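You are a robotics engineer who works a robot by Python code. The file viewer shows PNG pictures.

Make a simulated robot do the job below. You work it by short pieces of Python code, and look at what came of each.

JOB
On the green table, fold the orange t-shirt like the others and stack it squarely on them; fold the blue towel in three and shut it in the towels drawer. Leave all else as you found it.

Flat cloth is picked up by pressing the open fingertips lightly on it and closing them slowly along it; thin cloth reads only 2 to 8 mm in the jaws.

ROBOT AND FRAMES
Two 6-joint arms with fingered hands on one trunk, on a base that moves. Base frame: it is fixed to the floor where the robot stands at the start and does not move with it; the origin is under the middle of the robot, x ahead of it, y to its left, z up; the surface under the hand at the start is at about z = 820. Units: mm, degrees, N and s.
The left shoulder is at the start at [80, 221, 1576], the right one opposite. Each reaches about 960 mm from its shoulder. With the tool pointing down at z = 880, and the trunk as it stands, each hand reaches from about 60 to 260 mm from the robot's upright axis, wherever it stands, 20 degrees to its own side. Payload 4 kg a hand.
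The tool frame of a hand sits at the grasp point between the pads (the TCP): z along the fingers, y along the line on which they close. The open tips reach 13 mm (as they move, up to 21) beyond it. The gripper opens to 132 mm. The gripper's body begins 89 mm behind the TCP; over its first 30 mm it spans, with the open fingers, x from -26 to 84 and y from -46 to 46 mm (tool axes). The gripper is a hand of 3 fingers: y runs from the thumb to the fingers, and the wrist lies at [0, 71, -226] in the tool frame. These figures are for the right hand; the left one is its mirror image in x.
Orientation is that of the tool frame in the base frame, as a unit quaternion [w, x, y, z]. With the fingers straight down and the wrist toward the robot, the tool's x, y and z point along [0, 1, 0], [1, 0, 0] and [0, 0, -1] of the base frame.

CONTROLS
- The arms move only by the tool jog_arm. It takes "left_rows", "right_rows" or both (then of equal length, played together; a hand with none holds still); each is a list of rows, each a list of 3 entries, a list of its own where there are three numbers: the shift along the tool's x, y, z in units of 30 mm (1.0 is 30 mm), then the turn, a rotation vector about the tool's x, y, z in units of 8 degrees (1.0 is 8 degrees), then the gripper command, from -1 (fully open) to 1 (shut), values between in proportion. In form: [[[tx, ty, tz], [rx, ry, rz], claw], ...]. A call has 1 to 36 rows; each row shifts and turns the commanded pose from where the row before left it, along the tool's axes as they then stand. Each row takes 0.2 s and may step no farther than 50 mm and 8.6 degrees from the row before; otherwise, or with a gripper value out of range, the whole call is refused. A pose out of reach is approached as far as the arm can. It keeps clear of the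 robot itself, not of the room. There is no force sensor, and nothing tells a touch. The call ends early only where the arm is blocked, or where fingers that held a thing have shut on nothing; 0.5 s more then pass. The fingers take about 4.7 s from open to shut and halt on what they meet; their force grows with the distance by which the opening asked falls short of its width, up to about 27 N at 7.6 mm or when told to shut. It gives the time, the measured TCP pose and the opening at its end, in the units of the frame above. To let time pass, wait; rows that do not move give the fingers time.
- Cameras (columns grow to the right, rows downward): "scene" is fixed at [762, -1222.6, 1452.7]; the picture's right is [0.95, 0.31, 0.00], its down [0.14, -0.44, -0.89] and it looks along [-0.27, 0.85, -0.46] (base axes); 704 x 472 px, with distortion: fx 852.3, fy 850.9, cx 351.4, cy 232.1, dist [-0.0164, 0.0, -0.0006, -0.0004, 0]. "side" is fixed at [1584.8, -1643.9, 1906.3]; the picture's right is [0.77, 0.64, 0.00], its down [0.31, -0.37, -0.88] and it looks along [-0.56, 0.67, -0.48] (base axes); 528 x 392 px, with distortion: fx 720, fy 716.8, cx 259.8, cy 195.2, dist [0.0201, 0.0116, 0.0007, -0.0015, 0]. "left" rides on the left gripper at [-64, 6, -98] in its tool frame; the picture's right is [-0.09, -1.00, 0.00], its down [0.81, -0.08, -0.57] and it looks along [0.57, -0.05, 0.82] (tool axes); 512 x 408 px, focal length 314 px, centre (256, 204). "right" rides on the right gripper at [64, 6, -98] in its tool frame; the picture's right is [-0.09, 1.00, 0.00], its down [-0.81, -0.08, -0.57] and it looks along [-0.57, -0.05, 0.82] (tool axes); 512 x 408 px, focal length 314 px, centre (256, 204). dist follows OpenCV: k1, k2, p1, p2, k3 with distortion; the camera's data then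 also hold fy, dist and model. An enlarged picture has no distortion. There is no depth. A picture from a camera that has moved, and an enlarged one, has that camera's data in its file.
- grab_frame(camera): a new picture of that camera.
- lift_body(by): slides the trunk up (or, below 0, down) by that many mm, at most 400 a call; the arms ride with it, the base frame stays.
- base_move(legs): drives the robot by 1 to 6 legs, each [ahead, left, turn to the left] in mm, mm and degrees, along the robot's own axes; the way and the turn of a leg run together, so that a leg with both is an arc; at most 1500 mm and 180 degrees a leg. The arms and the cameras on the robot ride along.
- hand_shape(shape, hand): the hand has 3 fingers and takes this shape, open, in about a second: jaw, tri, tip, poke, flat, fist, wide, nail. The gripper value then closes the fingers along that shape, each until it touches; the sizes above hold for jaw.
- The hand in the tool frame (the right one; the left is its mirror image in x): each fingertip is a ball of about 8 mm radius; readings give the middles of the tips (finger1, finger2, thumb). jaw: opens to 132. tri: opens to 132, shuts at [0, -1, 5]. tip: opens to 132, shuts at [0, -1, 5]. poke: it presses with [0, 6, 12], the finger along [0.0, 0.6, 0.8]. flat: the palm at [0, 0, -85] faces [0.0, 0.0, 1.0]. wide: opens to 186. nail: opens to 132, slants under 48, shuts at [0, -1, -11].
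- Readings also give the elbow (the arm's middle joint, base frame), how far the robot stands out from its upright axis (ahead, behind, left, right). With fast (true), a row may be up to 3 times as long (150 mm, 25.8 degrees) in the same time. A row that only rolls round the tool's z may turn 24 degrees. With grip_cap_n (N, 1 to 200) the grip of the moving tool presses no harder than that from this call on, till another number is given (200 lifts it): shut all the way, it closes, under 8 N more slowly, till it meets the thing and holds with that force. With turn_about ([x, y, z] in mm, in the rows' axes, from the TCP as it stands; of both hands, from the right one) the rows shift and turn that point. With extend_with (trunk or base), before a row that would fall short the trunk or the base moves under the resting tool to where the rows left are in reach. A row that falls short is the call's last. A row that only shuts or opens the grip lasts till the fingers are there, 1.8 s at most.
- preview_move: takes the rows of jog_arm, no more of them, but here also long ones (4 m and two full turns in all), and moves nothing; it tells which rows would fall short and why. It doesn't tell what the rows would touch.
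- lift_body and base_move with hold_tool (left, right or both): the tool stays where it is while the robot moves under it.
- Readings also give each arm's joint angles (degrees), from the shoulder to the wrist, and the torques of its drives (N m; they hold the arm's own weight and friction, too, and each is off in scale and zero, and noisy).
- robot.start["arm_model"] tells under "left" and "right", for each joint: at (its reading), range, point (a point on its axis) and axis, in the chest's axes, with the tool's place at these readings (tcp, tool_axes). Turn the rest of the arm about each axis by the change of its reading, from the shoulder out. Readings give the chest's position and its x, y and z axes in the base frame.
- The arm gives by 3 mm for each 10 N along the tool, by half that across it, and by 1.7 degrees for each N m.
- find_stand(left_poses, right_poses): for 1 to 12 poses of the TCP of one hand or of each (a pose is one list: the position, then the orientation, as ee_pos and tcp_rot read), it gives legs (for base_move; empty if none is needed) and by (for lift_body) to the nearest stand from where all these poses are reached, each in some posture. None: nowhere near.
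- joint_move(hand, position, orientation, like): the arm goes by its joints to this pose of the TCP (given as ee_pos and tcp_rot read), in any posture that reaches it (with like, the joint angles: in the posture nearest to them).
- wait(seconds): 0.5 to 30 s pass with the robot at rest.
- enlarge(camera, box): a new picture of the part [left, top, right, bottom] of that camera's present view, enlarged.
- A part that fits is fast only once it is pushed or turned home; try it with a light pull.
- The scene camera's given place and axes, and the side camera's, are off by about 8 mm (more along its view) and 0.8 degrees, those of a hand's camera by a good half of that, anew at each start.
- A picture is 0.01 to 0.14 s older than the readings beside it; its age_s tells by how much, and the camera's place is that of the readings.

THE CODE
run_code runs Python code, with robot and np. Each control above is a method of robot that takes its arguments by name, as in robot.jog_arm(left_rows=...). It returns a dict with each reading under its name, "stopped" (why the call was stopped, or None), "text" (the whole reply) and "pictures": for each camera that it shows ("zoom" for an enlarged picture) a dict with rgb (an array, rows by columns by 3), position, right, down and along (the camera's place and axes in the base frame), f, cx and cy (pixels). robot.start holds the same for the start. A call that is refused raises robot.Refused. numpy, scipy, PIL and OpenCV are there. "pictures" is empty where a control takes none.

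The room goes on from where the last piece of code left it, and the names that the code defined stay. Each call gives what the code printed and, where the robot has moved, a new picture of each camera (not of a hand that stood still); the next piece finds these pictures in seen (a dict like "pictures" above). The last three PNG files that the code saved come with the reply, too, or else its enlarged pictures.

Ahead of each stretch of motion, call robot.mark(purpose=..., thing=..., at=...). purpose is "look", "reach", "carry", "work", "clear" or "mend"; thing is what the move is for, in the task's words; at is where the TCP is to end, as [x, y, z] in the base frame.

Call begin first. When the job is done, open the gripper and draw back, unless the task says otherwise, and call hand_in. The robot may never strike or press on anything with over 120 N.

Request:
begin()

```text
The code runs in /workdir/runs/start0.
time: 0.0
left_ee_pos: [550.9, -73.1, 972.0]
left_tcp_rot: [-0.001, 0.707, 0.707, 0.001]
left_grip_width: 131.8
left_shape: jaw
left_fingertips: [[-11.9, 74.4, 5.3], [12.5, 73.8, 5.4], [0.0, -74.2, 4.3]]
left_joint angles: [-28.5, 48.9, 0.0, 20.1, 18.4, -104.5, 27.4]
left_joint torques: [-1.46, 20.93, -0.16, 6.43, 0.12, -0.61, -0.05]
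left_elbow: [350.0, 74.0, 1358.0]
right_ee_pos: [363.7, -508.9, 918.6]
right_tcp_rot: [-0.001, 0.707, 0.707, -0.001]
right_grip_width: 131.8
right_shape: jaw
right_fingertips: [[12.1, 73.8, 4.9], [-12.2, 74.5, 5.8], [0.1, -75.6, 4.6]]
right_joint angles: [39.2, 12.3, 0.0, 72.0, -26.5, -114.7, -43.7]
right_joint torques: [0.43, 9.89, -0.54, 7.27, -0.17, -0.38, -0.13]
right_elbow: [171.0, -295.0, 1218.0]
trunk travel left (down, up): [-829.0, 11.0]
robot x, y, heading: [1.8, -2.4, 0.2]
stands out: [690.0, 290.0, 320.0, 560.0]
chest position: [4.2, -2.4, 1576.0]
chest axes: [[1.0, 0.0, -0.0027], [0.0, 1.0, 0.0015], [0.0027, -0.0015, 1.0]]
at 0 s; pictures: scene, right, left, side
```

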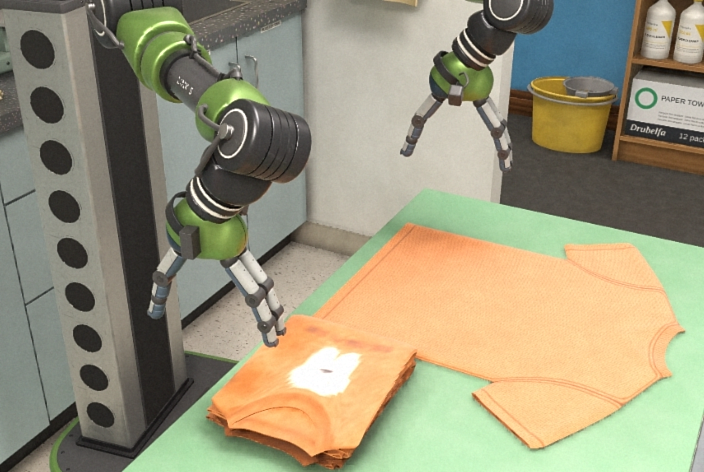

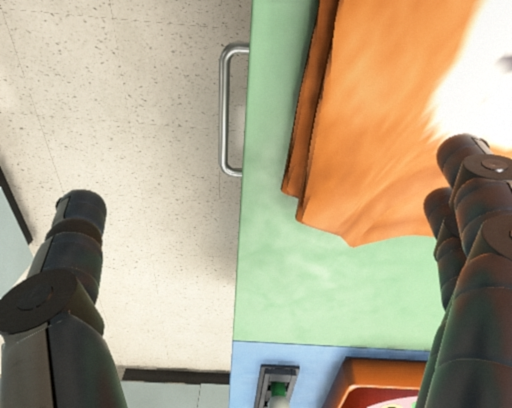

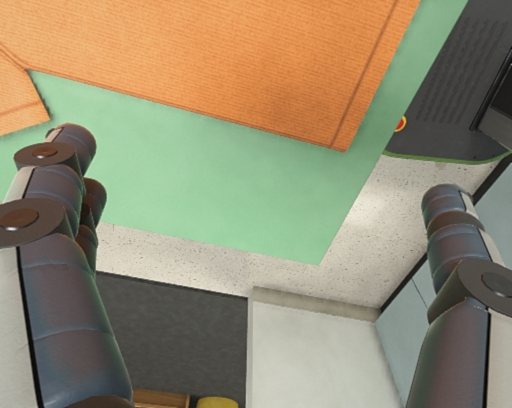

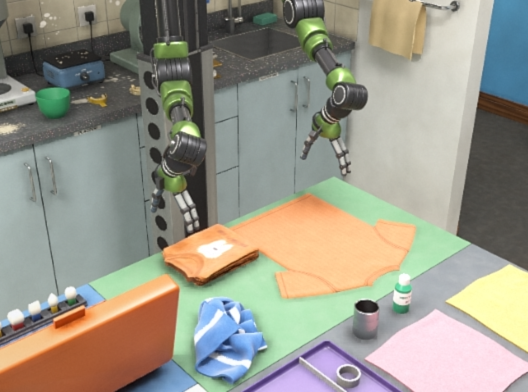

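```python
import json
print(robot.start.keys())
print(json.dumps(robot.start['arm_model'],default=str)[:3000])
for k,v in robot.start['pictures'].items():
    print(k,{a:b for a,b in v.items() if a!='rgb'})
from PIL import Image
def sv(p,name,scale=1):
    im=Image.fromarray(p['rgb'] if isinstance(p,dict) else p)
    if scale!=1: im=im.resize((int(im.width*scale),int(im.height*scale)),Image.LANCZOS)
    im.save(name)
r=robot.enlarge(camera='scene',box=[190,290,440,472]); z1=r['pictures']['zoom']; sv(z1,'a.png')
r=robot.enlarge(camera='side',box=[130,180,330,392]); z2=r['pictures']['zoom']; sv(z2,'b.png')
r=robot.enlarge(camera='scene',box=[290,170,704,472]); z3=r['pictures']['zoom']; sv(z3,'c.png')
print({a:b for a,b in z1.items() if a!='rgb'}, z1['rgb'].shape)
```

```text
dict_keys(['stopped', 'text', 'time', 'left_ee_pos', 'left_tcp_rot', 'left_grip_width', 'left_shape', 'left_fingertips', 'left_joint angles', 'left_joint torques', 'left_elbow', 'right_ee_pos', 'right_tcp_rot', 'right_grip_width', 'right_shape', 'right_fingertips', 'right_joint angles', 'right_joint torques', 'right_elbow', 'trunk travel left (down, up)', 'robot x, y, heading', 'stands out', 'chest position', 'chest axes', 'pictures', 'arm_model'])
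{"left": {"at": [-28.5, 48.85, 0.0, 20.05, 18.43, -104.45, 27.35], "range": [[-107.0, 107.0], [-66.0, 124.0], [0.0, 0.0], [2.0, 147.0], [-164.0, 164.0], [-115.0, 115.0], [-172.0, 172.0]], "point": [[75.5, 223.4, 103.6], [75.8, 223.2, 0.0], [150.4, 182.7, -73.8], [346.5, 76.3, -217.2], [424.4, 33.9, -291.7], [615.3, -69.7, -374.8], [570.6, -69.8, -428.6]], "axis": [[-0.0027, 0.0015, 1.0], [-0.4772, -0.8788, 0.0001], [0.0, 0.0, 0.0], [-0.4772, -0.8788, 0.0001], [-0.8209, 0.4457, 0.357], [-0.3535, -0.8876, 0.2953], [0.6392, 0.0013, 0.769]], "slides": [false, false, false, false, false, false, false], "tcp": [545.7, -70.1, -600.7], "tool_axes": [[0.0002, 1.0, -0.0019], [1.0, -0.0002, 0.0047], [0.0047, -0.0019, -1.0]]}, "right": {"at": [39.17, 12.3, 0.0, 72.01, -26.53, -114.75, -43.74], "range": [[-107.0, 107.0], [-66.0, 124.0], [0.0, 0.0], [2.0, 147.0], [-164.0, 164.0], [-115.0, 115.0], [-172.0, 172.0]], "point": [[75.5, -218.3, 104.3], [75.8, -218.4, 0.7], [94.7, -233.7, -109.2], [167.4, -292.8, -357.3], [249.1, -359.3, -405.5], [428.6, -505.5, -427.9], [383.8, -505.7, -481.7]], "axis": [[0.0027, -0.0015, -1.0], [-0.6316, -0.7753, -0.0005], [0.0, 0.0, 0.0], [-0.6316, -0.7753, -0.0005], [0.7717, -0.6286, -0.0961], [-0.5319, -0.7209, 0.4442], [-0.6396, -0.0017, -0.7687]], "slides": [false, false, false, false, false, false, false], "tcp": [358.8, -506.1, -653.8], "tool_axes": [[0.0006, 1.0, -0.0028], [1.0, -0.0006, 0.0042], [0.0041, -0.0028, -1.0]]}}
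scene {'position': array([  762. , -1222.6,  1452.7]), 'right': array([0.952 , 0.3062, 0.    ]), 'down': array([ 0.1409, -0.4382, -0.8878]), 'along': array([-0.2718,  0.8451, -0.4603]), 'f': 852.3, 'cx': 351.4, 'cy': 232.1, 'fy': 850.9, 'dist': array([-0.0164,  0.    , -0.0006, -0.0004,  0.    ]), 'model': 'radial', 'age_s': 0.048}
right {'position': array([ 370. , -444.4, 1016.9]), 'right': array([ 0.9955, -0.0939, -0.0011]), 'down': array([-0.0762, -0.815 ,  0.5746]), 'along': array([-0.055 , -0.5719, -0.8185]), 'f': 314.1, 'cx': 256.0, 'cy': 204.0, 'age_s': 0.029}
left {'position': array([ 556.8, -137.2, 1070.2]), 'right': array([-9.957e-01, -9.200e-02,  2.000e-04]), 'down': array([-0.0751,  0.8136,  0.5766]), 'along': array([-0.0532,  0.5741, -0.8171]), 'f': 314.1, 'cx': 256.0, 'cy': 204.0, 'age_s': 0.028}
side {'position': array([ 1584.8, -1643.9,  1906.3]), 'right': array([0.7663, 0.6424, 0.    ]), 'down': array([ 0.3099, -0.3697, -0.8759]), 'along': array([-0.5627,  0.6713, -0.4824]), 'f': 720.0, 'cx': 259.8, 'cy': 195.2, 'fy': 716.8, 'dist': array([ 0.0201,  0.0116,  0.0007, -0.0015,  0.    ]), 'model': 'radial', 'age_s': 0.054}
{'position': array([  762. , -1222.6,  1452.7]), 'right': array([0.952 , 0.3062, 0.    ]), 'down': array([ 0.1409, -0.4382, -0.8878]), 'along': array([-0.2718,  0.8451, -0.4603]), 'f': 2207.4, 'cx': 446.3, 'cy': -150.4, 'age_s': 0.048} (474, 704, 3)
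at 0 s; pictures: a.png, b.png, c.png
```

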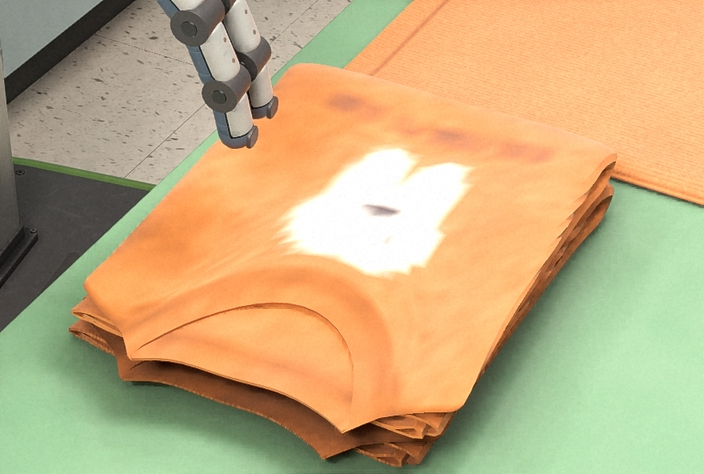

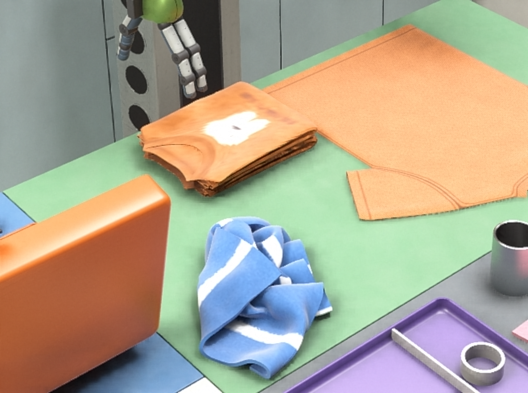

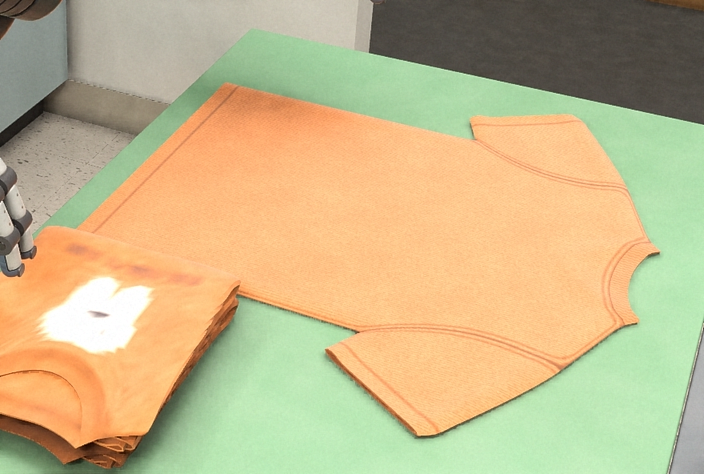

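```python
import cv2
from PIL import ImageDraw
def proj(p,P):
    P=np.asarray(P,float); d=P-np.asarray(p['position'])
    x=d@np.asarray(p['right']); y=d@np.asarray(p['down']); z=d@np.asarray(p['along'])
    z=np.where(z<1e-3,1e-3,z)
    x=x/z;y=y/z
    if 'dist' in p and p['dist'] is not None:
        k1,k2,p1,p2,k3=p['dist']; r2=x*x+y*y; q=1+k1*r2+k2*r2*r2+k3*r2**3
        x,y=x*q+2*p1*x*y+p2*(r2+2*x*x), y*q+p1*(r2+2*y*y)+2*p2*x*y
    return np.stack([p['cx']+p['f']*x,p['cy']+p.get('fy',p['f'])*y],-1)
def ray(p,u,v):
    x=(u-p['cx'])/p['f']; y=(v-p['cy'])/p.get('fy',p['f'])
    if 'dist' in p and p['dist'] is not None:
        k1,k2,p1,p2,k3=p['dist']; x0,y0=x,y
        for i in range(8):
            r2=x*x+y*y; q=1+k1*r2+k2*r2*r2+k3*r2**3
            x=(x0-2*p1*x*y-p2*(r2+2*x*x))/q; y=(y0-p1*(r2+2*y*y)-2*p2*x*y)/q
    d=np.asarray(p['along'])+x*np.asarray(p['right'])+y*np.asarray(p['down'])
    return np.asarray(p['position'],float),d/np.linalg.norm(d)
def bp(p,u,v,z=820):
    o,d=ray(p,u,v); return o+d*(z-o[2])/d[2]
def tri(*obs):
    A=np.zeros((3,3));b=np.zeros(3);L=[]
    for p,u,v in obs:
        o,d=ray(p,u,v);M=np.eye(3)-np.outer(d,d);A+=M;b+=M@o;L.append((o,M))
    X=np.linalg.solve(A,b); return X,[round(float(np.linalg.norm(M@(X-o))),1) for o,M in L]
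def ortho(p,x0,x1,y0,y1,z=820,s=1.0,grid=50,name=None):
    # picture: up = +x, left = +y
    W=int((y1-y0)*s);H=int((x1-x0)*s)
    ys=y1-(np.arange(W)+.5)/s; xs=x1-(np.arange(H)+.5)/s
    Y,X=np.meshgrid(ys,xs)
    uv=proj(p,np.stack([X,Y,np.full_like(X,z)],-1)).astype(np.float32)
    im=cv2.remap(np.ascontiguousarray(p['rgb']),uv[...,0],uv[...,1],cv2.INTER_CUBIC)
    I=Image.fromarray(im)
    if grid:
        D=ImageDraw.Draw(I,'RGBA')
        for x in range(int(np.ceil(x0/grid)*grid),int(x1)+1,grid):
            r=(x1-x)*s; D.line([(0,r),(W,r)],fill=(0,0,0,70 if x%100==0 else 30)); 
            if x%100==0 or grid<50: D.text((2,r),str(x),fill=(0,0,160,255))
        for y in range(int(np.ceil(y0/grid)*grid),int(y1)+1,grid):
            c=(y1-y)*s; D.line([(c,0),(c,H)],fill=(0,0,0,70 if y%100==0 else 30)); 
            if y%100==0 or grid<50: D.text((c+1,2),str(y),fill=(0,0,160,255))
    if name: I.save(name)
    return I
S=robot.start['pictures']
ortho(S['scene'],250,1050,-850,250,name='a.png')
ortho(S['side'],250,1050,-850,250,name='b.png')
A=ortho(S['left'],250,850,-350,250,s=0.9);B=ortho(S['right'],250,850,-900,-300,s=0.9)
I=Image.new('RGB',(A.width+B.width,A.height));I.paste(A,(0,0));I.paste(B,(A.width,0));I.save('c.png')
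```

```text
at 0 s; pictures: a.png, b.png, c.png
```

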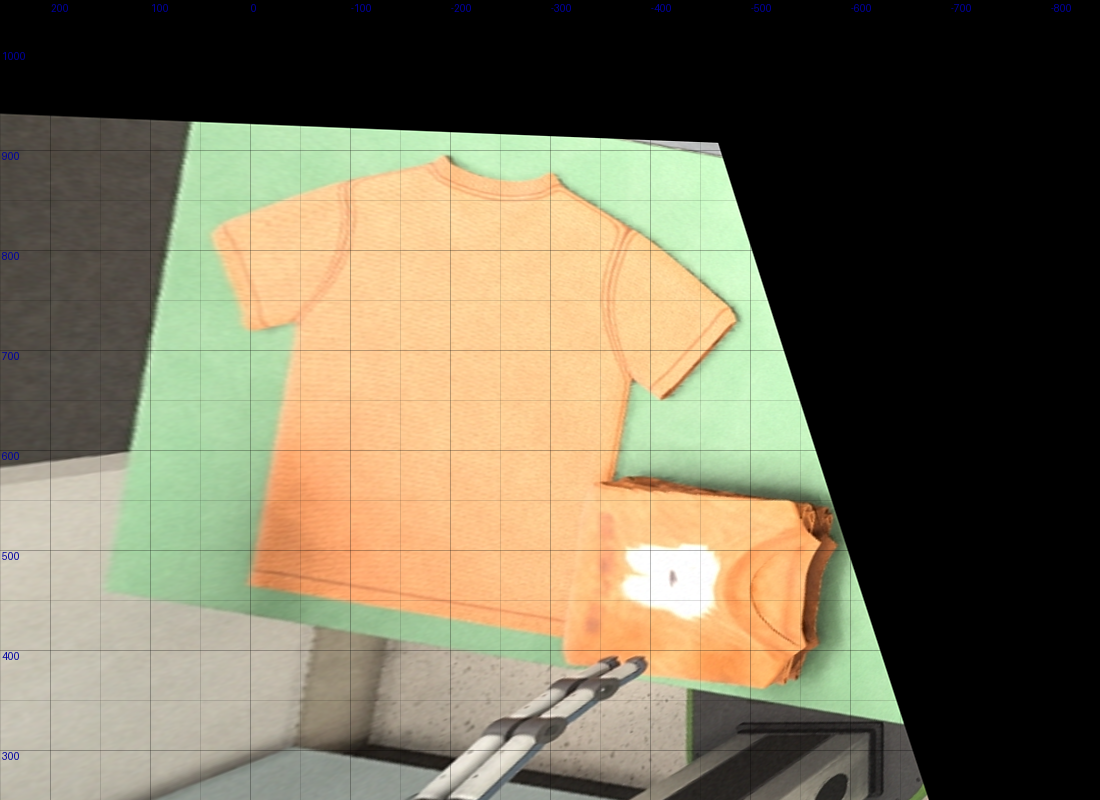

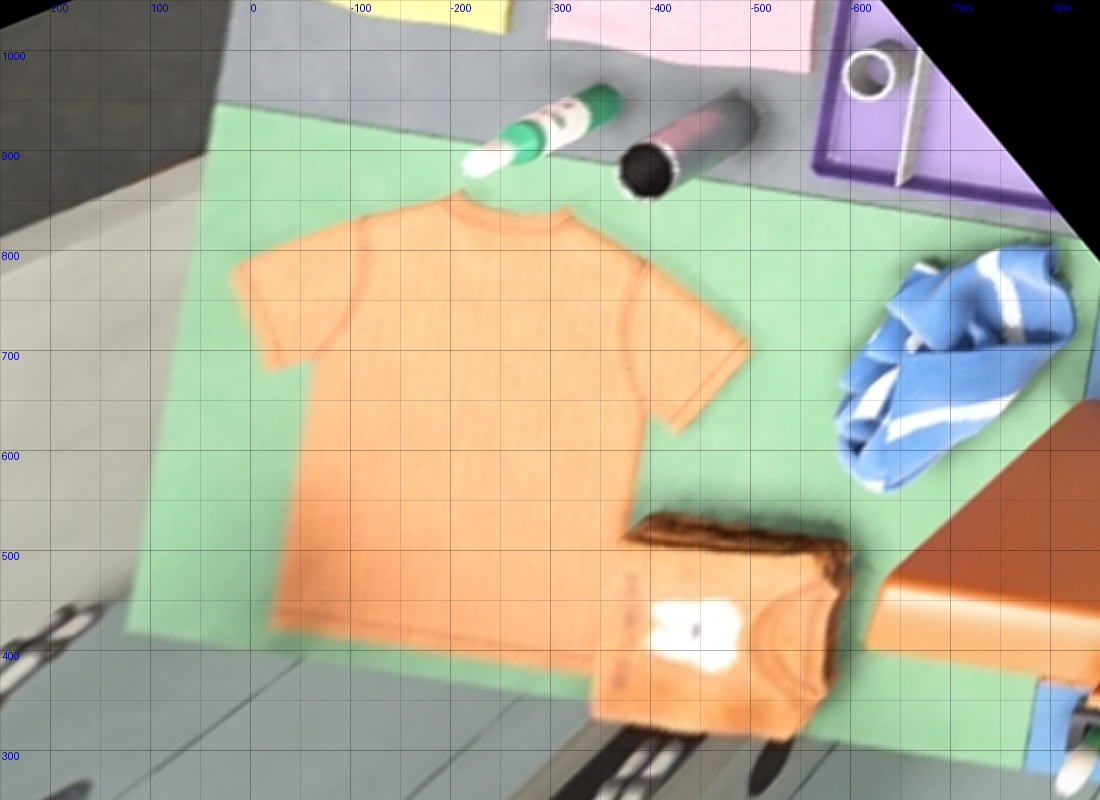

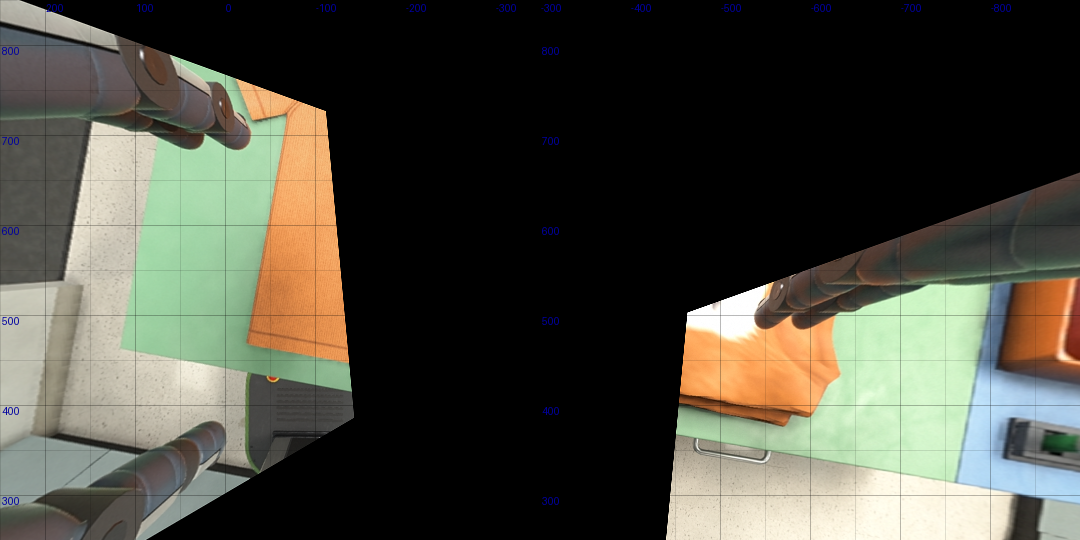

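```python
from scipy.spatial.transform import Rotation as Rot
def qR(q): return Rot.from_quat([q[1],q[2],q[3],q[0]]).as_matrix()
def Rq(R):
    q=Rot.from_matrix(R).as_quat(); return [q[3],q[0],q[1],q[2]]
def tips(st,h):
    return np.array(st[h+'_ee_pos'])+np.array(st[h+'_fingertips'])@qR(st[h+'_tcp_rot']).T
def zoom(cam,box,name=None,pts=None,step=None):
    z=robot.enlarge(camera=cam,box=box)['pictures']['zoom']
    I=Image.fromarray(z['rgb']);D=ImageDraw.Draw(I)
    if pts is not None:
        for u,v in proj(z,np.array(pts)):
            D.ellipse([u-3,v-3,u+3,v+3],outline=(255,0,0))
    if name: I.save(name)
    return z
T=np.vstack([tips(robot.start,'left'),tips(robot.start,'right')]);print(T)
zl=zoom('scene',[380,100,540,207],'a.png',T)
zr=zoom('scene',[130,250,310,370],'b.png',T)
zs=zoom('side',[140,110,370,250],'c.png',T)
```

```text
[[ 625.3         -84.98495949  966.66635791]
 [ 624.7         -60.58477423  966.63538221]
 [ 476.7         -73.08783595  967.70001721]
 [ 437.48584335 -496.8         913.49125058]
 [ 438.18329459 -521.1         912.58927398]
 [ 288.08728979 -508.8         914.21387936]]
at 0 s; pictures: a.png, b.png, c.png
```

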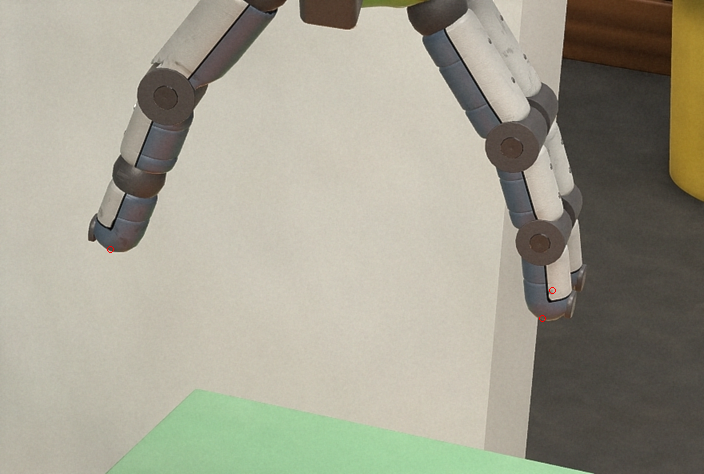

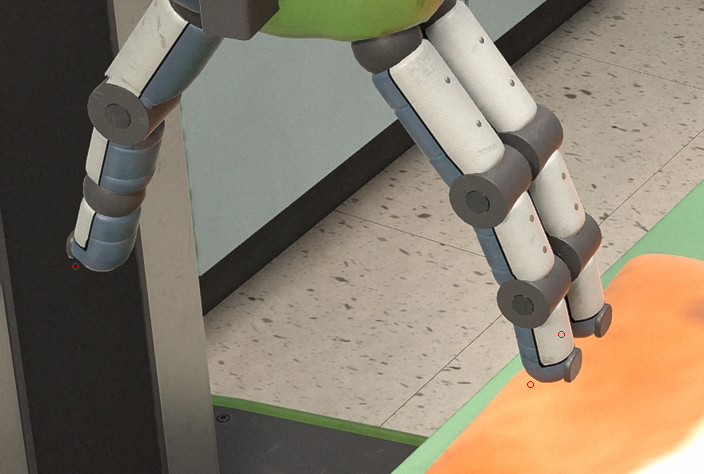

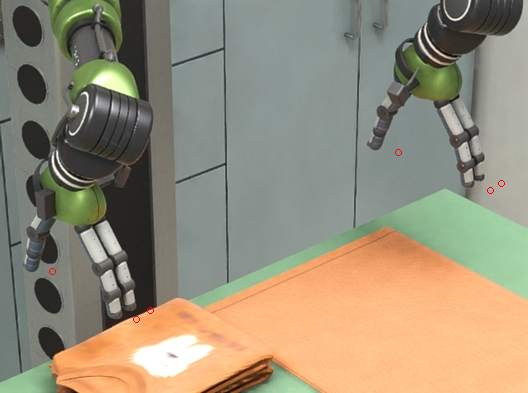

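```python
zs2=zoom('side',[265,160,480,320],'a.png')
zl2=zoom('left',[0,0,512,408],'b.png')
zs3=zoom('side',[60,210,300,392],'c.png')
print(zs2['rgb'].shape,zl2['rgb'].shape)
sv(zs2,'a.png',2);sv(zl2,'b.png',2);sv(zs3,'c.png',2)
```

```text
(393, 528, 3) (408, 512, 3)
at 0 s; pictures: a.png, b.png, c.png
```

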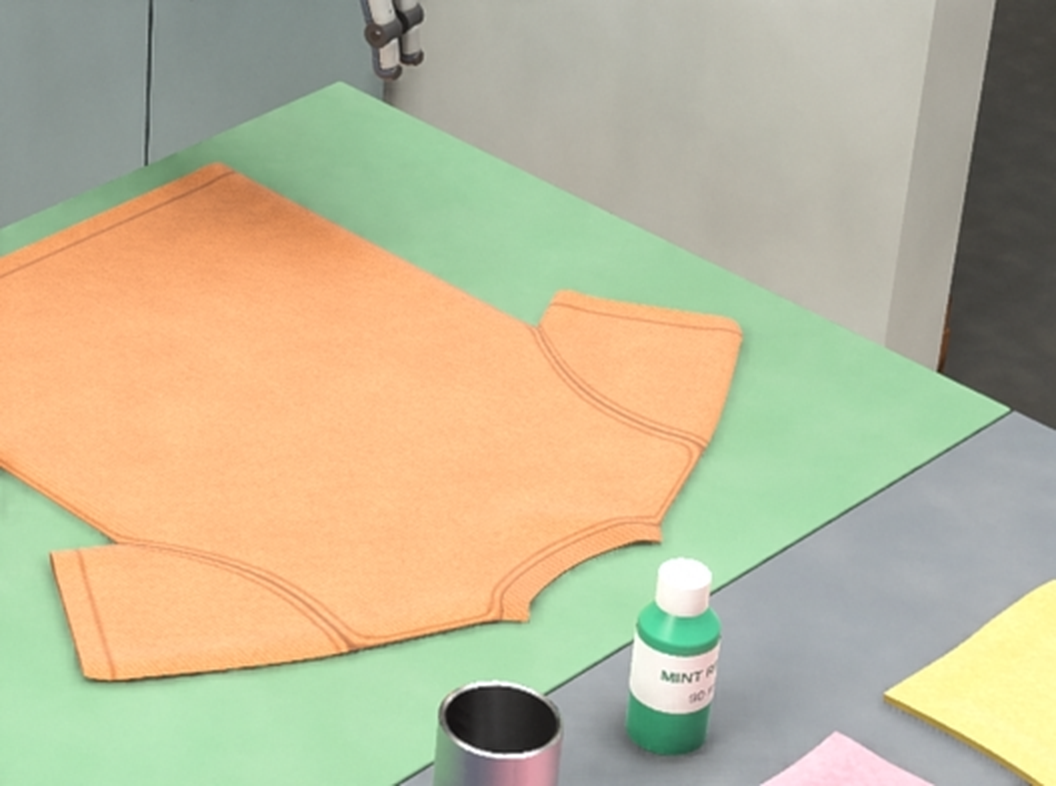

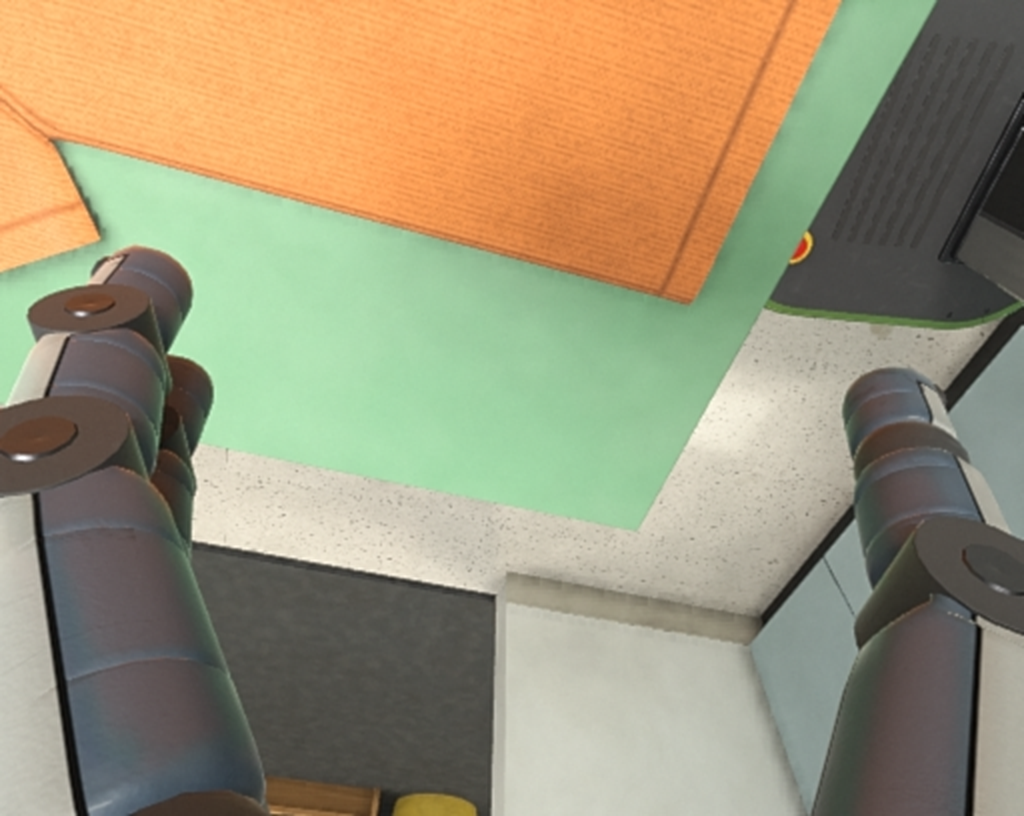

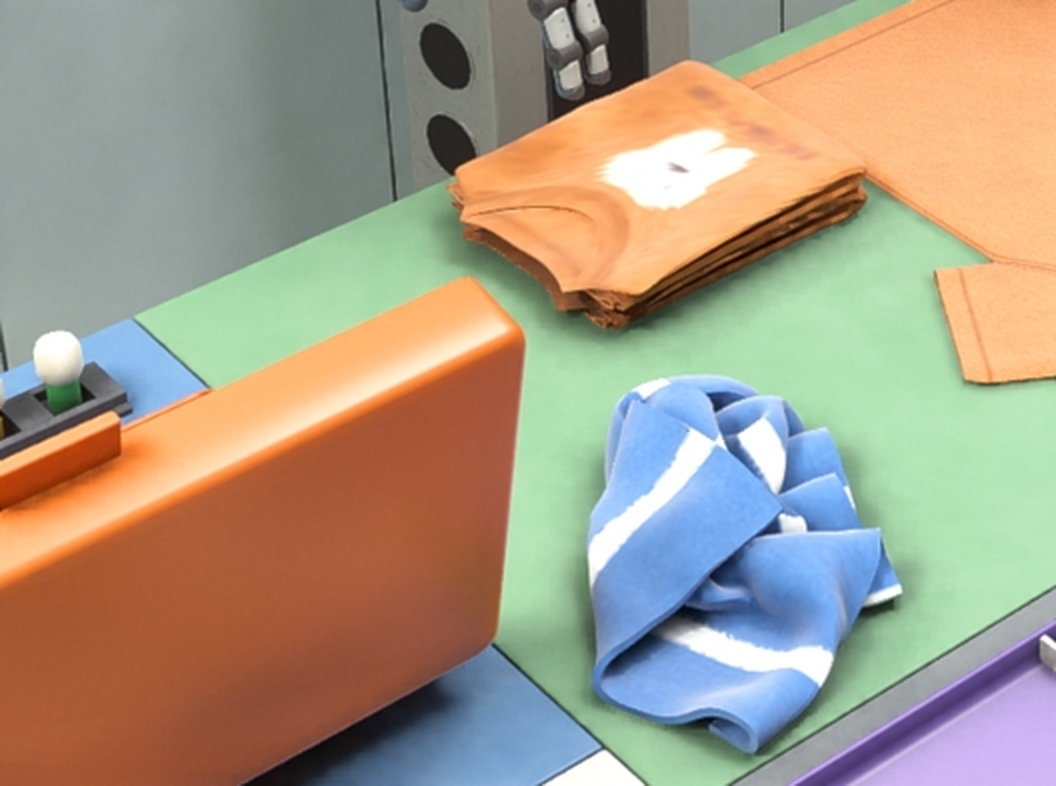

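```python
from scipy.optimize import least_squares
CAL={c:np.zeros(6) for c in ['scene','side','left','right']}
def cor(p,cam,cal=None):
    c=(cal or CAL)[cam]
    R=np.array([p['right'],p['down'],p['along']],float).T
    U,_,Vt=np.linalg.svd(R);R=U@Vt
    q=dict(p); q['position']=np.asarray(p['position'])+R@c[:3]
    R2=R@Rot.from_rotvec(np.radians(c[3:])).as_matrix()
    q['right'],q['down'],q['along']=R2.T
    return q
# obs: (cam, pic, u, v, name or xyz, sigma px)
OBS=[]
def ob(cam,p,u,v,n,s=2): OBS.append((cam,{k:w for k,w in p.items() if k!='rgb'},u,v,n,s))
ob('scene',zl,118,229,T[2],4);ob('scene',zl,547,298,T[0],4);ob('scene',zl,562,271,T[1],6)
ob('scene',zr,103,246,T[5],4);ob('scene',zr,546,357,T[4],4);ob('scene',zr,582,314,T[3],6)
ob('side',zs,375,144,T[2],1.5);ob('side',zs2,385/2,69/2,T[0],1.5);ob('side',zs2,410/2,55/2,T[1],2)
ob('side',zs,31,265,T[5],1.5);ob('side',zs3,570/2,88/2,T[4],1.5);ob('side',zs3,597/2,74/2,T[3],1.5)
ob('scene',zl,196,389,'t_nl');ob('side',zs2,338/2,81/2,'t_nl',1);ob('left',zl2,640/2,528/2,'t_nl',1)
ob('scene',z3,226,83,'c_hemL');ob('side',zs2,216/2,162/2,'c_hemL',1);ob('left',zl2,693/2,303/2,'c_hemL',1)
ob('scene',z3,474,139,'c_pitL');ob('side',zs2,537/2,327/2,'c_pitL',1);ob('left',zl2,53/2,139/2,'c_pitL',1)
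ob('scene',z3,471,117,'c_slL1');ob('side',zs2,561/2,290/2,'c_slL1',1);ob('left',zl2,100/2,239/2,'c_slL1',1)
ob('scene',z3,578,116,'c_slL2',3);ob('side',zs2,742/2,322/2,'c_slL2',1.5)
ob('scene',z3,660,252,'c_nkL');ob('side',zs2,661/2,540/2,'c_nkL',1)
ob('scene',z3,638,321,'c_nkR');ob('side',zs2,528/2,620/2,'c_nkR',1)
ob('scene',z3,325,349,'c_slR1');ob('side',zs2,51/2,552/2,'c_slR1',1)
ob('scene',z3,417,435,'c_slR2');ob('side',zs2,84/2,678/2,'c_slR2',1)
ob('side',zs3,134/2,319/2,'t_nr',1);ob('right',S['right'],232.5,341,'t_nr',1)
ob('side',zs2,1009/2,409/2,'t_fl',1)
ob('scene',z1,381,210,'s_dot');ob('side',zs3,677/2,168/2,'s_dot',1);ob('right',S['right'],510,64,'s_dot',4)
ob('scene',z1,129,357,'s_nk1');ob('side',zs3,462/2,218/2,'s_nk1',1.5);ob('right',S['right'],352,246,'s_nk1',1.5)
ob('scene',z1,347,431,'s_nk2');ob('side',zs3,563/2,292/2,'s_nk2',1.5)
ob('scene',z1,616,155,'s_c');ob('side',zs3,865/2,169/2,'s_c',1.5)
PT={}
def bundle(verbose=True):
    global CAL,ZT
    names=sorted({o[4] for o in OBS if isinstance(o[4],str)})
    cams=['scene','side','left','right']
    x0=np.concatenate([CAL[c] for c in cams]+[[820]]+[PT.get(n,bp([o for o in OBS if isinstance(o[4],str) and o[4]==n][0][1],*[o for o in OBS if isinstance(o[4],str) and o[4]==n][0][2:4])) for n in names])
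    def f(x,show=False):
        cal={c:x[6*i:6*i+6] for i,c in enumerate(cams)};zt=x[24];P={n:x[25+3*i:28+3*i] for i,n in enumerate(names)}
        r=[]
        for cam,p,u,v,n,s in OBS:
            X=P[n] if isinstance(n,str) else n
            e=(proj(cor(p,cam,cal),X)-[u,v]);r+=list(e/s)
            if show and np.abs(e/s).max()>1.5: print(cam,n,e.round(1))
        for c in cams:
            k=1 if c in('scene','side') else .55
            r+=list(cal[c][:3]/(k*np.array([6,6,10])))+list(cal[c][3:]/(k*.6))
        r.append((zt-820)/4)
        for n in names:
            if n.startswith('t_'): r.append((P[n][2]-zt)/.3)
            if n.startswith('c_'): r.append((P[n][2]-zt-3)/1)
        return np.array(r)
    s=least_squares(f,x0,loss='soft_l1');x=s.x;f(x,True)
    CAL={c:x[6*i:6*i+6] for i,c in enumerate(cams)};ZT=x[24]
    for i,n in enumerate(names): PT[n]=x[25+3*i:28+3*i]
    if verbose:
        print('cost',s.cost,'ZT',ZT)
        for c in cams: print(c,CAL[c].round(2))
        for n in names: print(n,PT[n].round(1))
np.set_printoptions(suppress=True,precision=2,linewidth=150)
bundle()
ortho(cor(S['scene'],'scene'),250,1050,-850,250,name='a.png')
ortho(cor(S['side'],'side'),250,1050,-900,200,name='b.png')
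```

```text
side c_hemL [ 1.6 -0.2]
cost 12.310540986981692 ZT 820.3304123125738
scene [  0.23  -0.77 -13.32  -0.36  -0.21   0.13]
side [-0.37  0.99 -4.57 -0.23  0.78  0.37]
left [-1.88  2.63 -6.66 -0.09 -0.12 -0.15]
right [-1.74 -0.26 -5.53  0.09 -0.02  0.05]
c_hemL [468.2 -24.3 823.1]
c_nkL [ 895.4 -216.1  823.2]
c_nkR [ 877.4 -322.   823.1]
c_pitL [729.  -67.9 822.7]
c_slL1 [721.6 -29.1 824.1]
c_slL2 [821.9  10.1 823.4]
c_slR1 [ 650.8 -430.9  823.6]
c_slR2 [ 730.1 -505.4  823.4]
s_c [ 579.6 -411.2  857.1]
s_dot [ 489.4 -483.7  857.1]
s_nk1 [ 422.1 -602.3  852.5]
s_nk2 [ 523.2 -618.8  854.8]
t_fl [982.2  26.6 820.3]
t_nl [461.6 120.4 820.3]
t_nr [ 311.1 -765.1  820.3]
at 0 s; pictures: a.png, b.png
```

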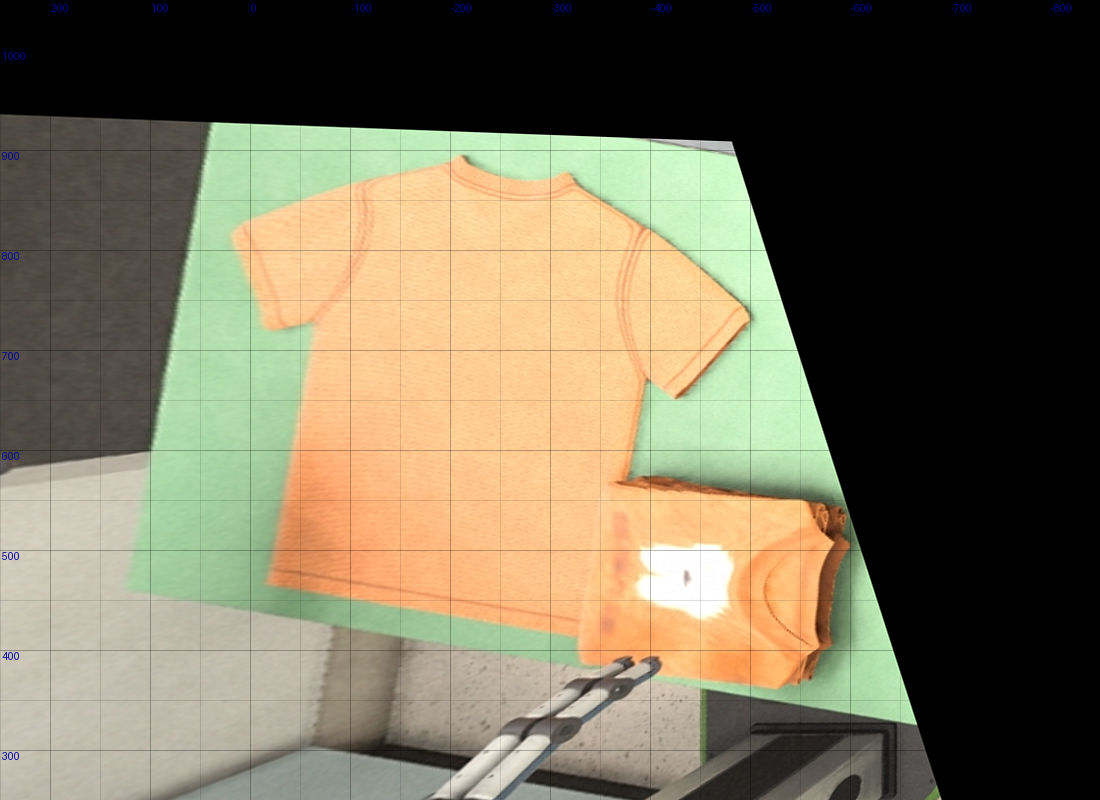

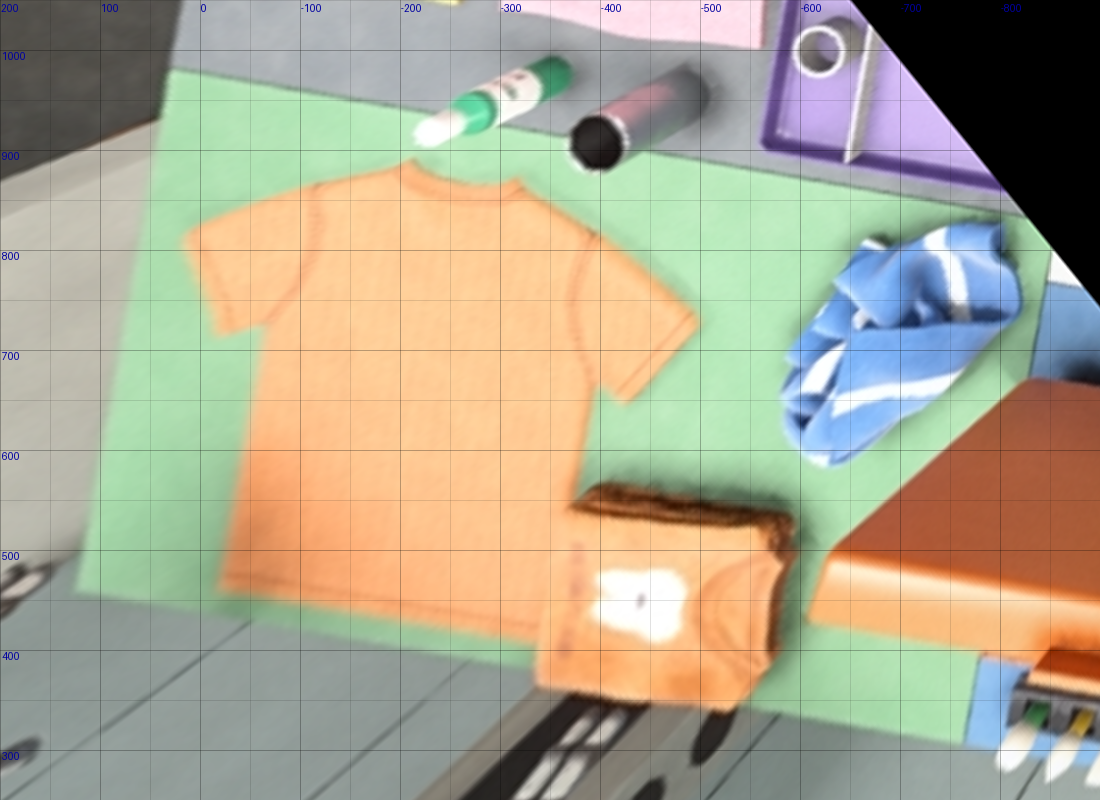

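```python
ANG=-9.65
O=np.array([461.6,120.4,0])
RT=Rot.from_euler('z',ANG,degrees=True).as_matrix()
def W(P): return O+np.asarray(P,float)@RT.T      # table frame -> base
def Tb(P): return (np.asarray(P,float)-O)@RT
def inT(p):
    q=dict(p);q['position']=Tb(p['position'])
    for k in('right','down','along'): q[k]=np.asarray(p[k])@RT
    return q
def C(p,cam): return inT(cor(p,cam))
for n in PT: print(n,Tb(PT[n]).round(1))
ortho(C(z1,'scene'),0,280,-780,-460,z=856,s=3,grid=20,name='a.png')
ortho(C(S['scene'],'scene'),-20,560,-780,20,z=823,s=1.4,name='b.png')
za=zoom('scene',[270,335,425,472]);zb=zoom('side',[160,222,265,290]);
I=Image.new('RGB',(1408,960));I.paste(Image.fromarray(za['rgb']),(0,0));I.paste(Image.fromarray(zb['rgb']),(704,0))
zc=zoom('right',[250,0,512,260]);I.paste(Image.fromarray(zc['rgb']),(0,480));zd=zoom('scene',[200,380,340,472]);I.paste(Image.fromarray(zd['rgb']),(704,480));I.save('c.png')
```

```text
c_hemL [  30.8 -141.6  823.1]
c_nkL [ 484.  -259.1  823.2]
c_nkR [ 484.  -366.4  823.1]
c_pitL [ 295.2 -140.8  822.7]
c_slL1 [ 281.3 -103.8  824.1]
c_slL2 [373.6 -48.3 823.4]
c_slR1 [ 278.9 -511.8  823.6]
c_slR2 [ 369.6 -572.   823.4]
s_c [ 205.5 -504.3  857.1]
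s_dot [ 128.7 -590.9  857.1]
s_nk1 [  82.2 -719.1  852.5]
s_nk2 [ 184.7 -718.4  854.8]
t_fl [529.   -5.2 820.3]
t_nl [ -0.    0.  820.3]
t_nr [   0.  -898.2  820.3]
at 0 s; pictures: a.png, b.png, c.png
```

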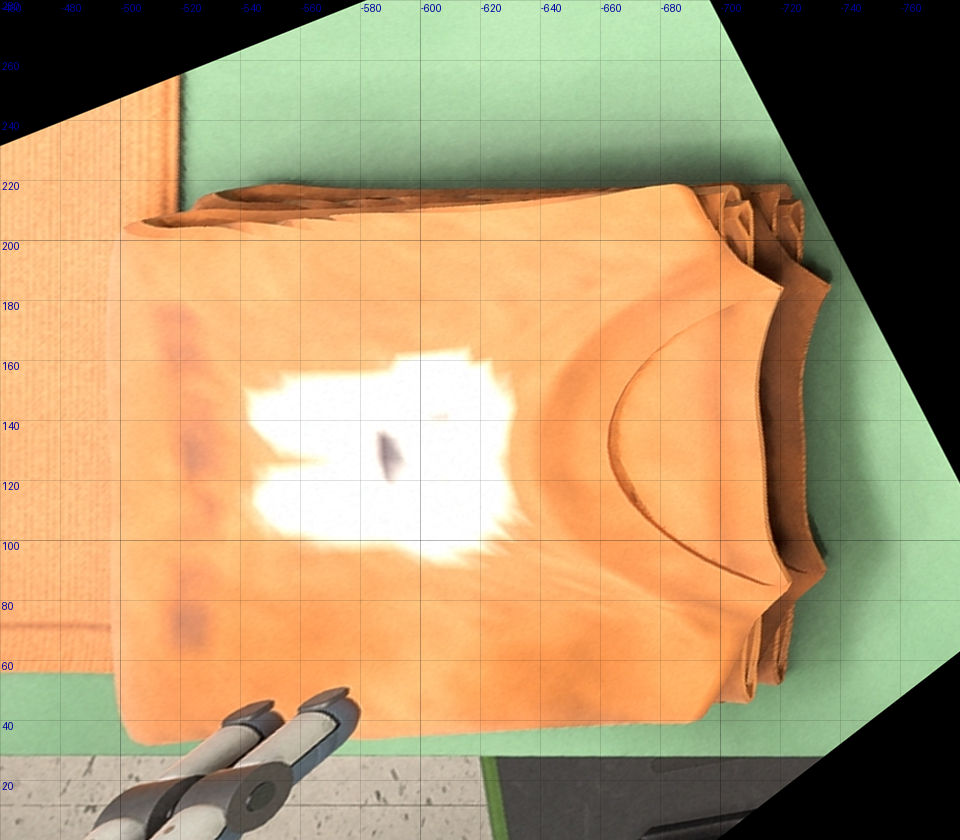

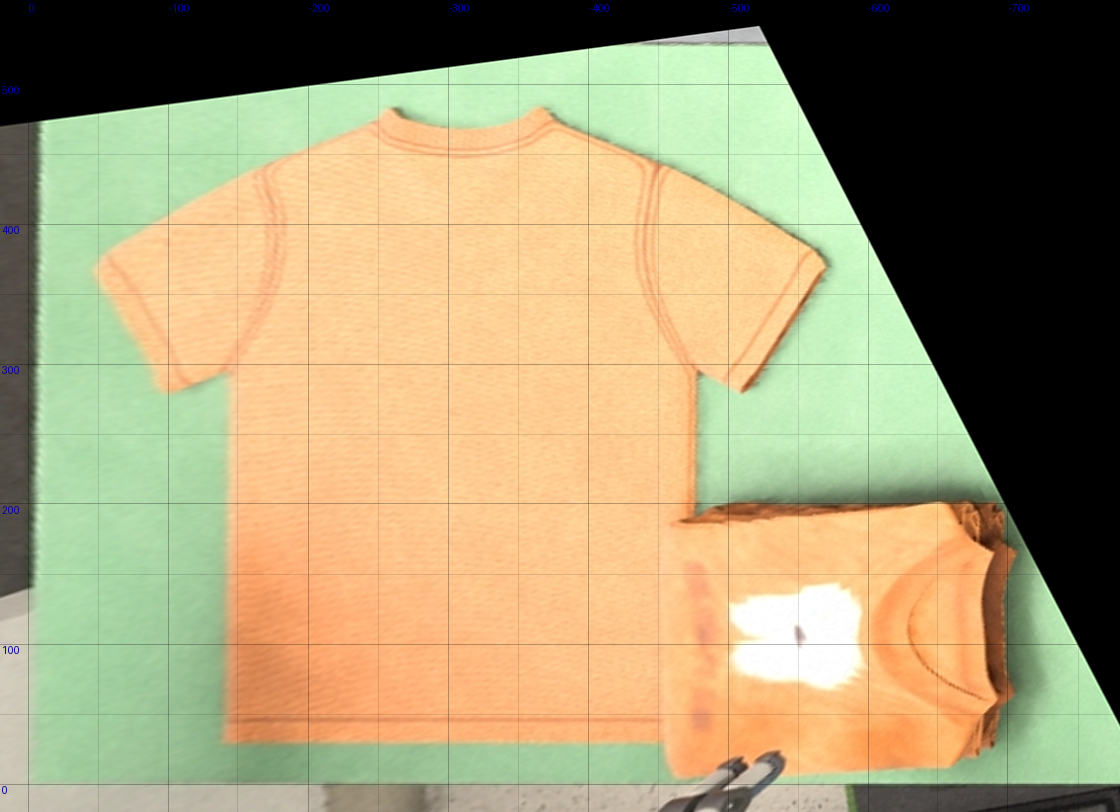

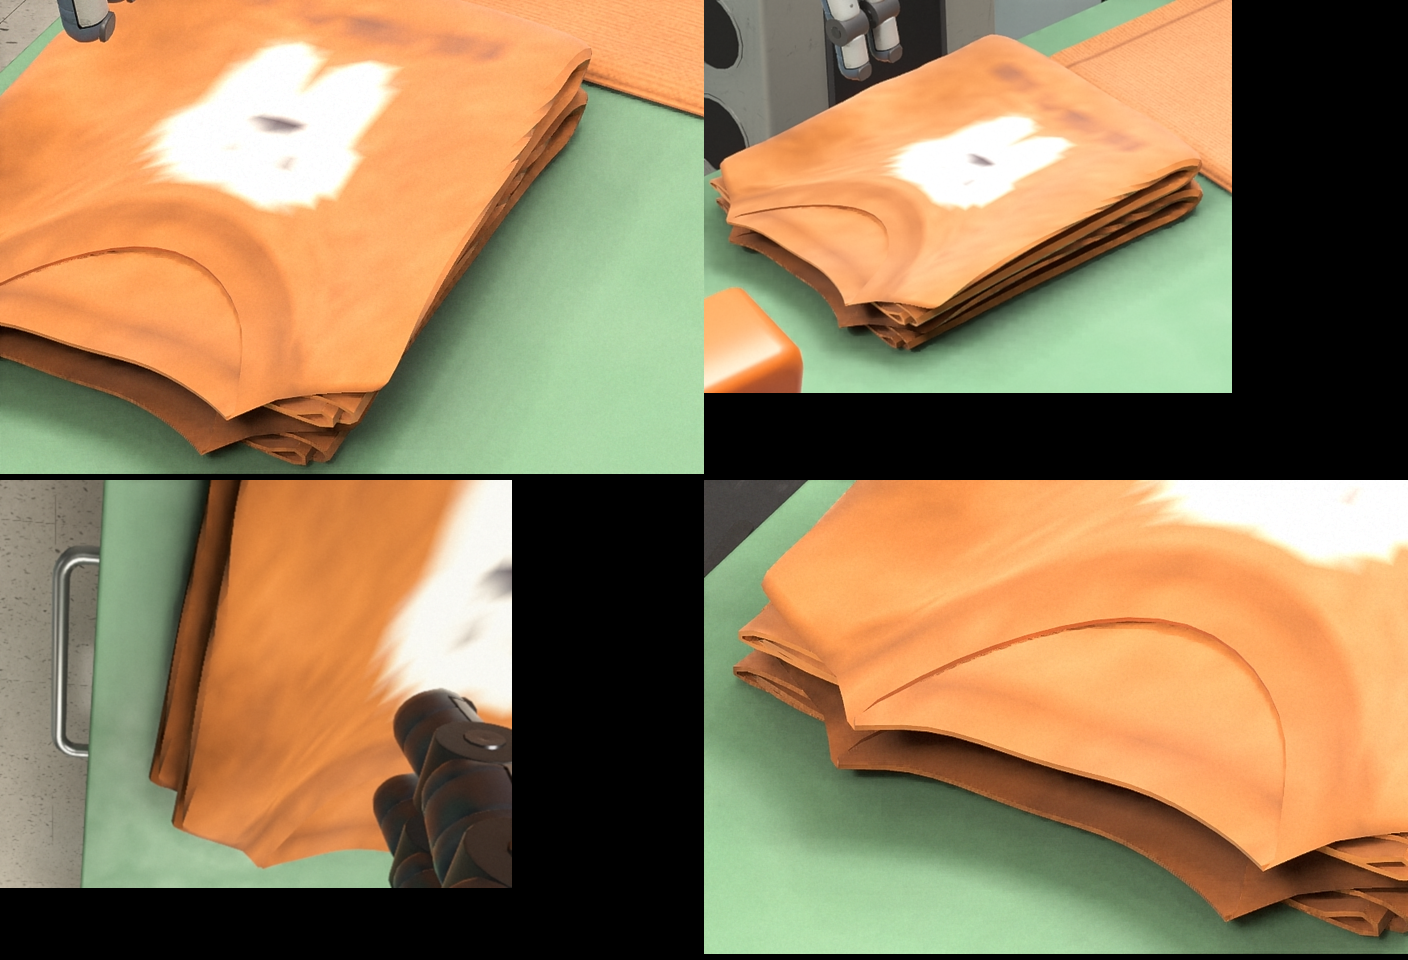

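```python
AM=robot.start['arm_model']
IDX=[0,1,3,4,5,6]
class Arm:
    def __init__(s,h):
        m=AM[h];s.h=h;s.q0=np.array(m['at'])[IDX];s.rng=np.array(m['range'])[IDX];s.pt=np.array(m['point'])[IDX]
        s.ax=np.array(m['axis'])[IDX];s.ax/=np.linalg.norm(s.ax,axis=1)[:,None]
        s.tcp=np.array(m['tcp']);R=np.array(m['tool_axes']).T;U,_,V=np.linalg.svd(R);s.R=U@V
        s.K=[np.array([[0,-a[2],a[1]],[a[2],0,-a[0]],[-a[1],a[0],0]]) for a in s.ax]
    def fk(s,q):
        R=np.eye(3);t=np.zeros(3);P=[];A=[]
        for i in range(6):
            P.append(R@s.pt[i]+t);A.append(R@s.ax[i])
            a=np.radians(q[i]-s.q0[i]);Ri=np.eye(3)+np.sin(a)*s.K[i]+(1-np.cos(a))*s.K[i]@s.K[i]
            t=t+R@(s.pt[i]-Ri@s.pt[i]);R=R@Ri
        return R@s.tcp+t,R@s.R,np.array(P),np.array(A)
    def ik(s,p,R,q,lim=True,it=60):
        q=np.array(q,float)
        for k in range(it):
            pp,RR,P,A=s.fk(q)
            e=np.r_[p-pp,200*Rot.from_matrix(R@RR.T).as_rotvec()]
            if np.linalg.norm(e)<.2: break
            J=np.vstack([np.cross(A,pp-P).T,200*A.T])
            d=np.degrees(np.linalg.solve(J.T@J+25*np.eye(6),J.T@e))
            d*=min(1,25/max(np.abs(d).max(),1e-9));q+=d
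            if lim: q=np.clip(q,s.rng[:,0],s.rng[:,1])
        return q,np.linalg.norm(e)
    def margin(s,q): return np.minimum(q-s.rng[:,0],s.rng[:,1]-q).min()
ARM={h:Arm(h) for h in('left','right')}
ST=robot.start
def chest(st=None):
    st=st or ST
    R=np.array(st['chest axes']).T;U,_,V=np.linalg.svd(R);return np.array(st['chest position']),U@V
def chestT(u,v,z,head=0):  # stand given in the table frame
    return W([u,v,z]),Rot.from_euler('z',ANG+head,degrees=True).as_matrix()
def qnow(h,st=None): return np.array((st or ST)[h+'_joint angles'])[IDX]
def toolR(yaw,tilt=0,tdir=None):
    # table frame. yaw: heading of tool y (thumb->fingers). tilt: z leans toward heading tdir (default yaw)
    R=Rot.from_euler('z',yaw,degrees=True).as_matrix()@np.array([[0,1,0],[1,0,0],[0,0,-1.]]).T
    if tilt:
        a=np.radians(yaw if tdir is None else tdir);ax=np.array([np.sin(a),-np.cos(a),0])
        R=Rot.from_rotvec(ax*np.radians(tilt)).as_matrix()@R
    return R
def ikT(h,P,R,q,ch=None,lim=True):
    c,Rc=ch or chest()
    return ARM[h].ik(Rc.T@(W(P)-c),Rc.T@RT@R,q,lim)
def allik(h,P,R,ch=None):
    out=[]
    for q5 in(-120,-40,40,120):
      for q6 in(-70,70):
        for q7 in (-110,0,110):
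            q,e=ikT(h,P,R,[0,30,60,q5,q6,q7],ch)
            if e<1 and not any(np.abs(q-o).max()<3 for o in out): out.append(q)
    return out
print('robot in table frame',Tb([1.8,-2.4,0]), Tb(ST['left_ee_pos']),Tb(ST['right_ee_pos']))
print(toolR(0,30))
for h in ARM:
    for qq in ([0,0,2,0,0,0],):
        p,R,P,A=ARM[h].fk(qq);print(h,p,'\n',R,'\n',P,'\n',A)
# counter behind
sc=C(S['scene'],'scene')
print(bp(sc,297,240,0),bp(sc,190,318,0),bp(sc,20,468,0))
lc=C(zl2,'left');print(bp(lc,760/2,625/2,0),bp(lc,1015/2,320/2,0),bp(lc,497/2,595/2,0))
rc=C(S['right'],'right');print(bp(rc,230,372,0),bp(rc,123,368,0),bp(rc,30,240,0),bp(rc,0,168,0))
```

```text
robot in table frame [-432.71 -198.14    0.  ] [ 120.47 -175.79  972.  ] [   8.97 -636.81  918.6 ]
[[ 0.    0.87  0.5 ]
 [ 1.    0.    0.  ]
 [ 0.    0.5  -0.87]]
left [ 188.75  221.87 -932.68] 
 [[ 0.    0.74  0.67]
 [ 1.    0.   -0.  ]
 [-0.    0.67 -0.74]] 
 [[  75.5   223.4   103.6 ]
 [  75.82  223.22    0.  ]
 [ 114.79  222.73 -374.85]
 [  81.02  222.48 -485.65]
 [  89.72  222.2  -718.04]
 [  92.37  222.09 -787.94]] 
 [[-0.    0.    1.  ]
 [-0.   -1.    0.  ]
 [-0.   -1.    0.  ]
 [-0.04  0.    1.  ]
 [-0.   -1.    0.  ]
 [-0.04  0.    1.  ]]
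right [ 188.71 -219.8  -932.21] 
 [[-0.    0.74  0.67]
 [ 1.    0.   -0.  ]
 [-0.    0.67 -0.74]] 
 [[  75.5  -218.3   104.3 ]
 [  75.76 -218.4     0.7 ]
 [ 114.67 -218.98 -374.23]
 [  80.96 -219.14 -485.07]
 [  89.67 -219.46 -717.49]
 [  92.34 -219.64 -787.45]] 
 [[ 0.   -0.   -1.  ]
 [ 0.   -1.    0.  ]
 [ 0.   -1.    0.  ]
 [ 0.04 -0.   -1.  ]
 [ 0.   -1.    0.  ]
 [ 0.04 -0.   -1.  ]]
[-908.98 1026.07    0.  ] [-941.66  436.55    0.  ] [-906.7 -283.4    0. ]
[-910.01 1031.76    0.  ] [-927.15   49.9     0.  ] [-173.84 1097.98    0.  ]
[  -15.28 -2590.77     0.  ] [ -684.31 -2592.36     0.  ] [ -905.58 -1543.12     0.  ] [ -896.82 -1190.21     0.  ]
at 0 s; pictures: none, as the robot has not moved
```

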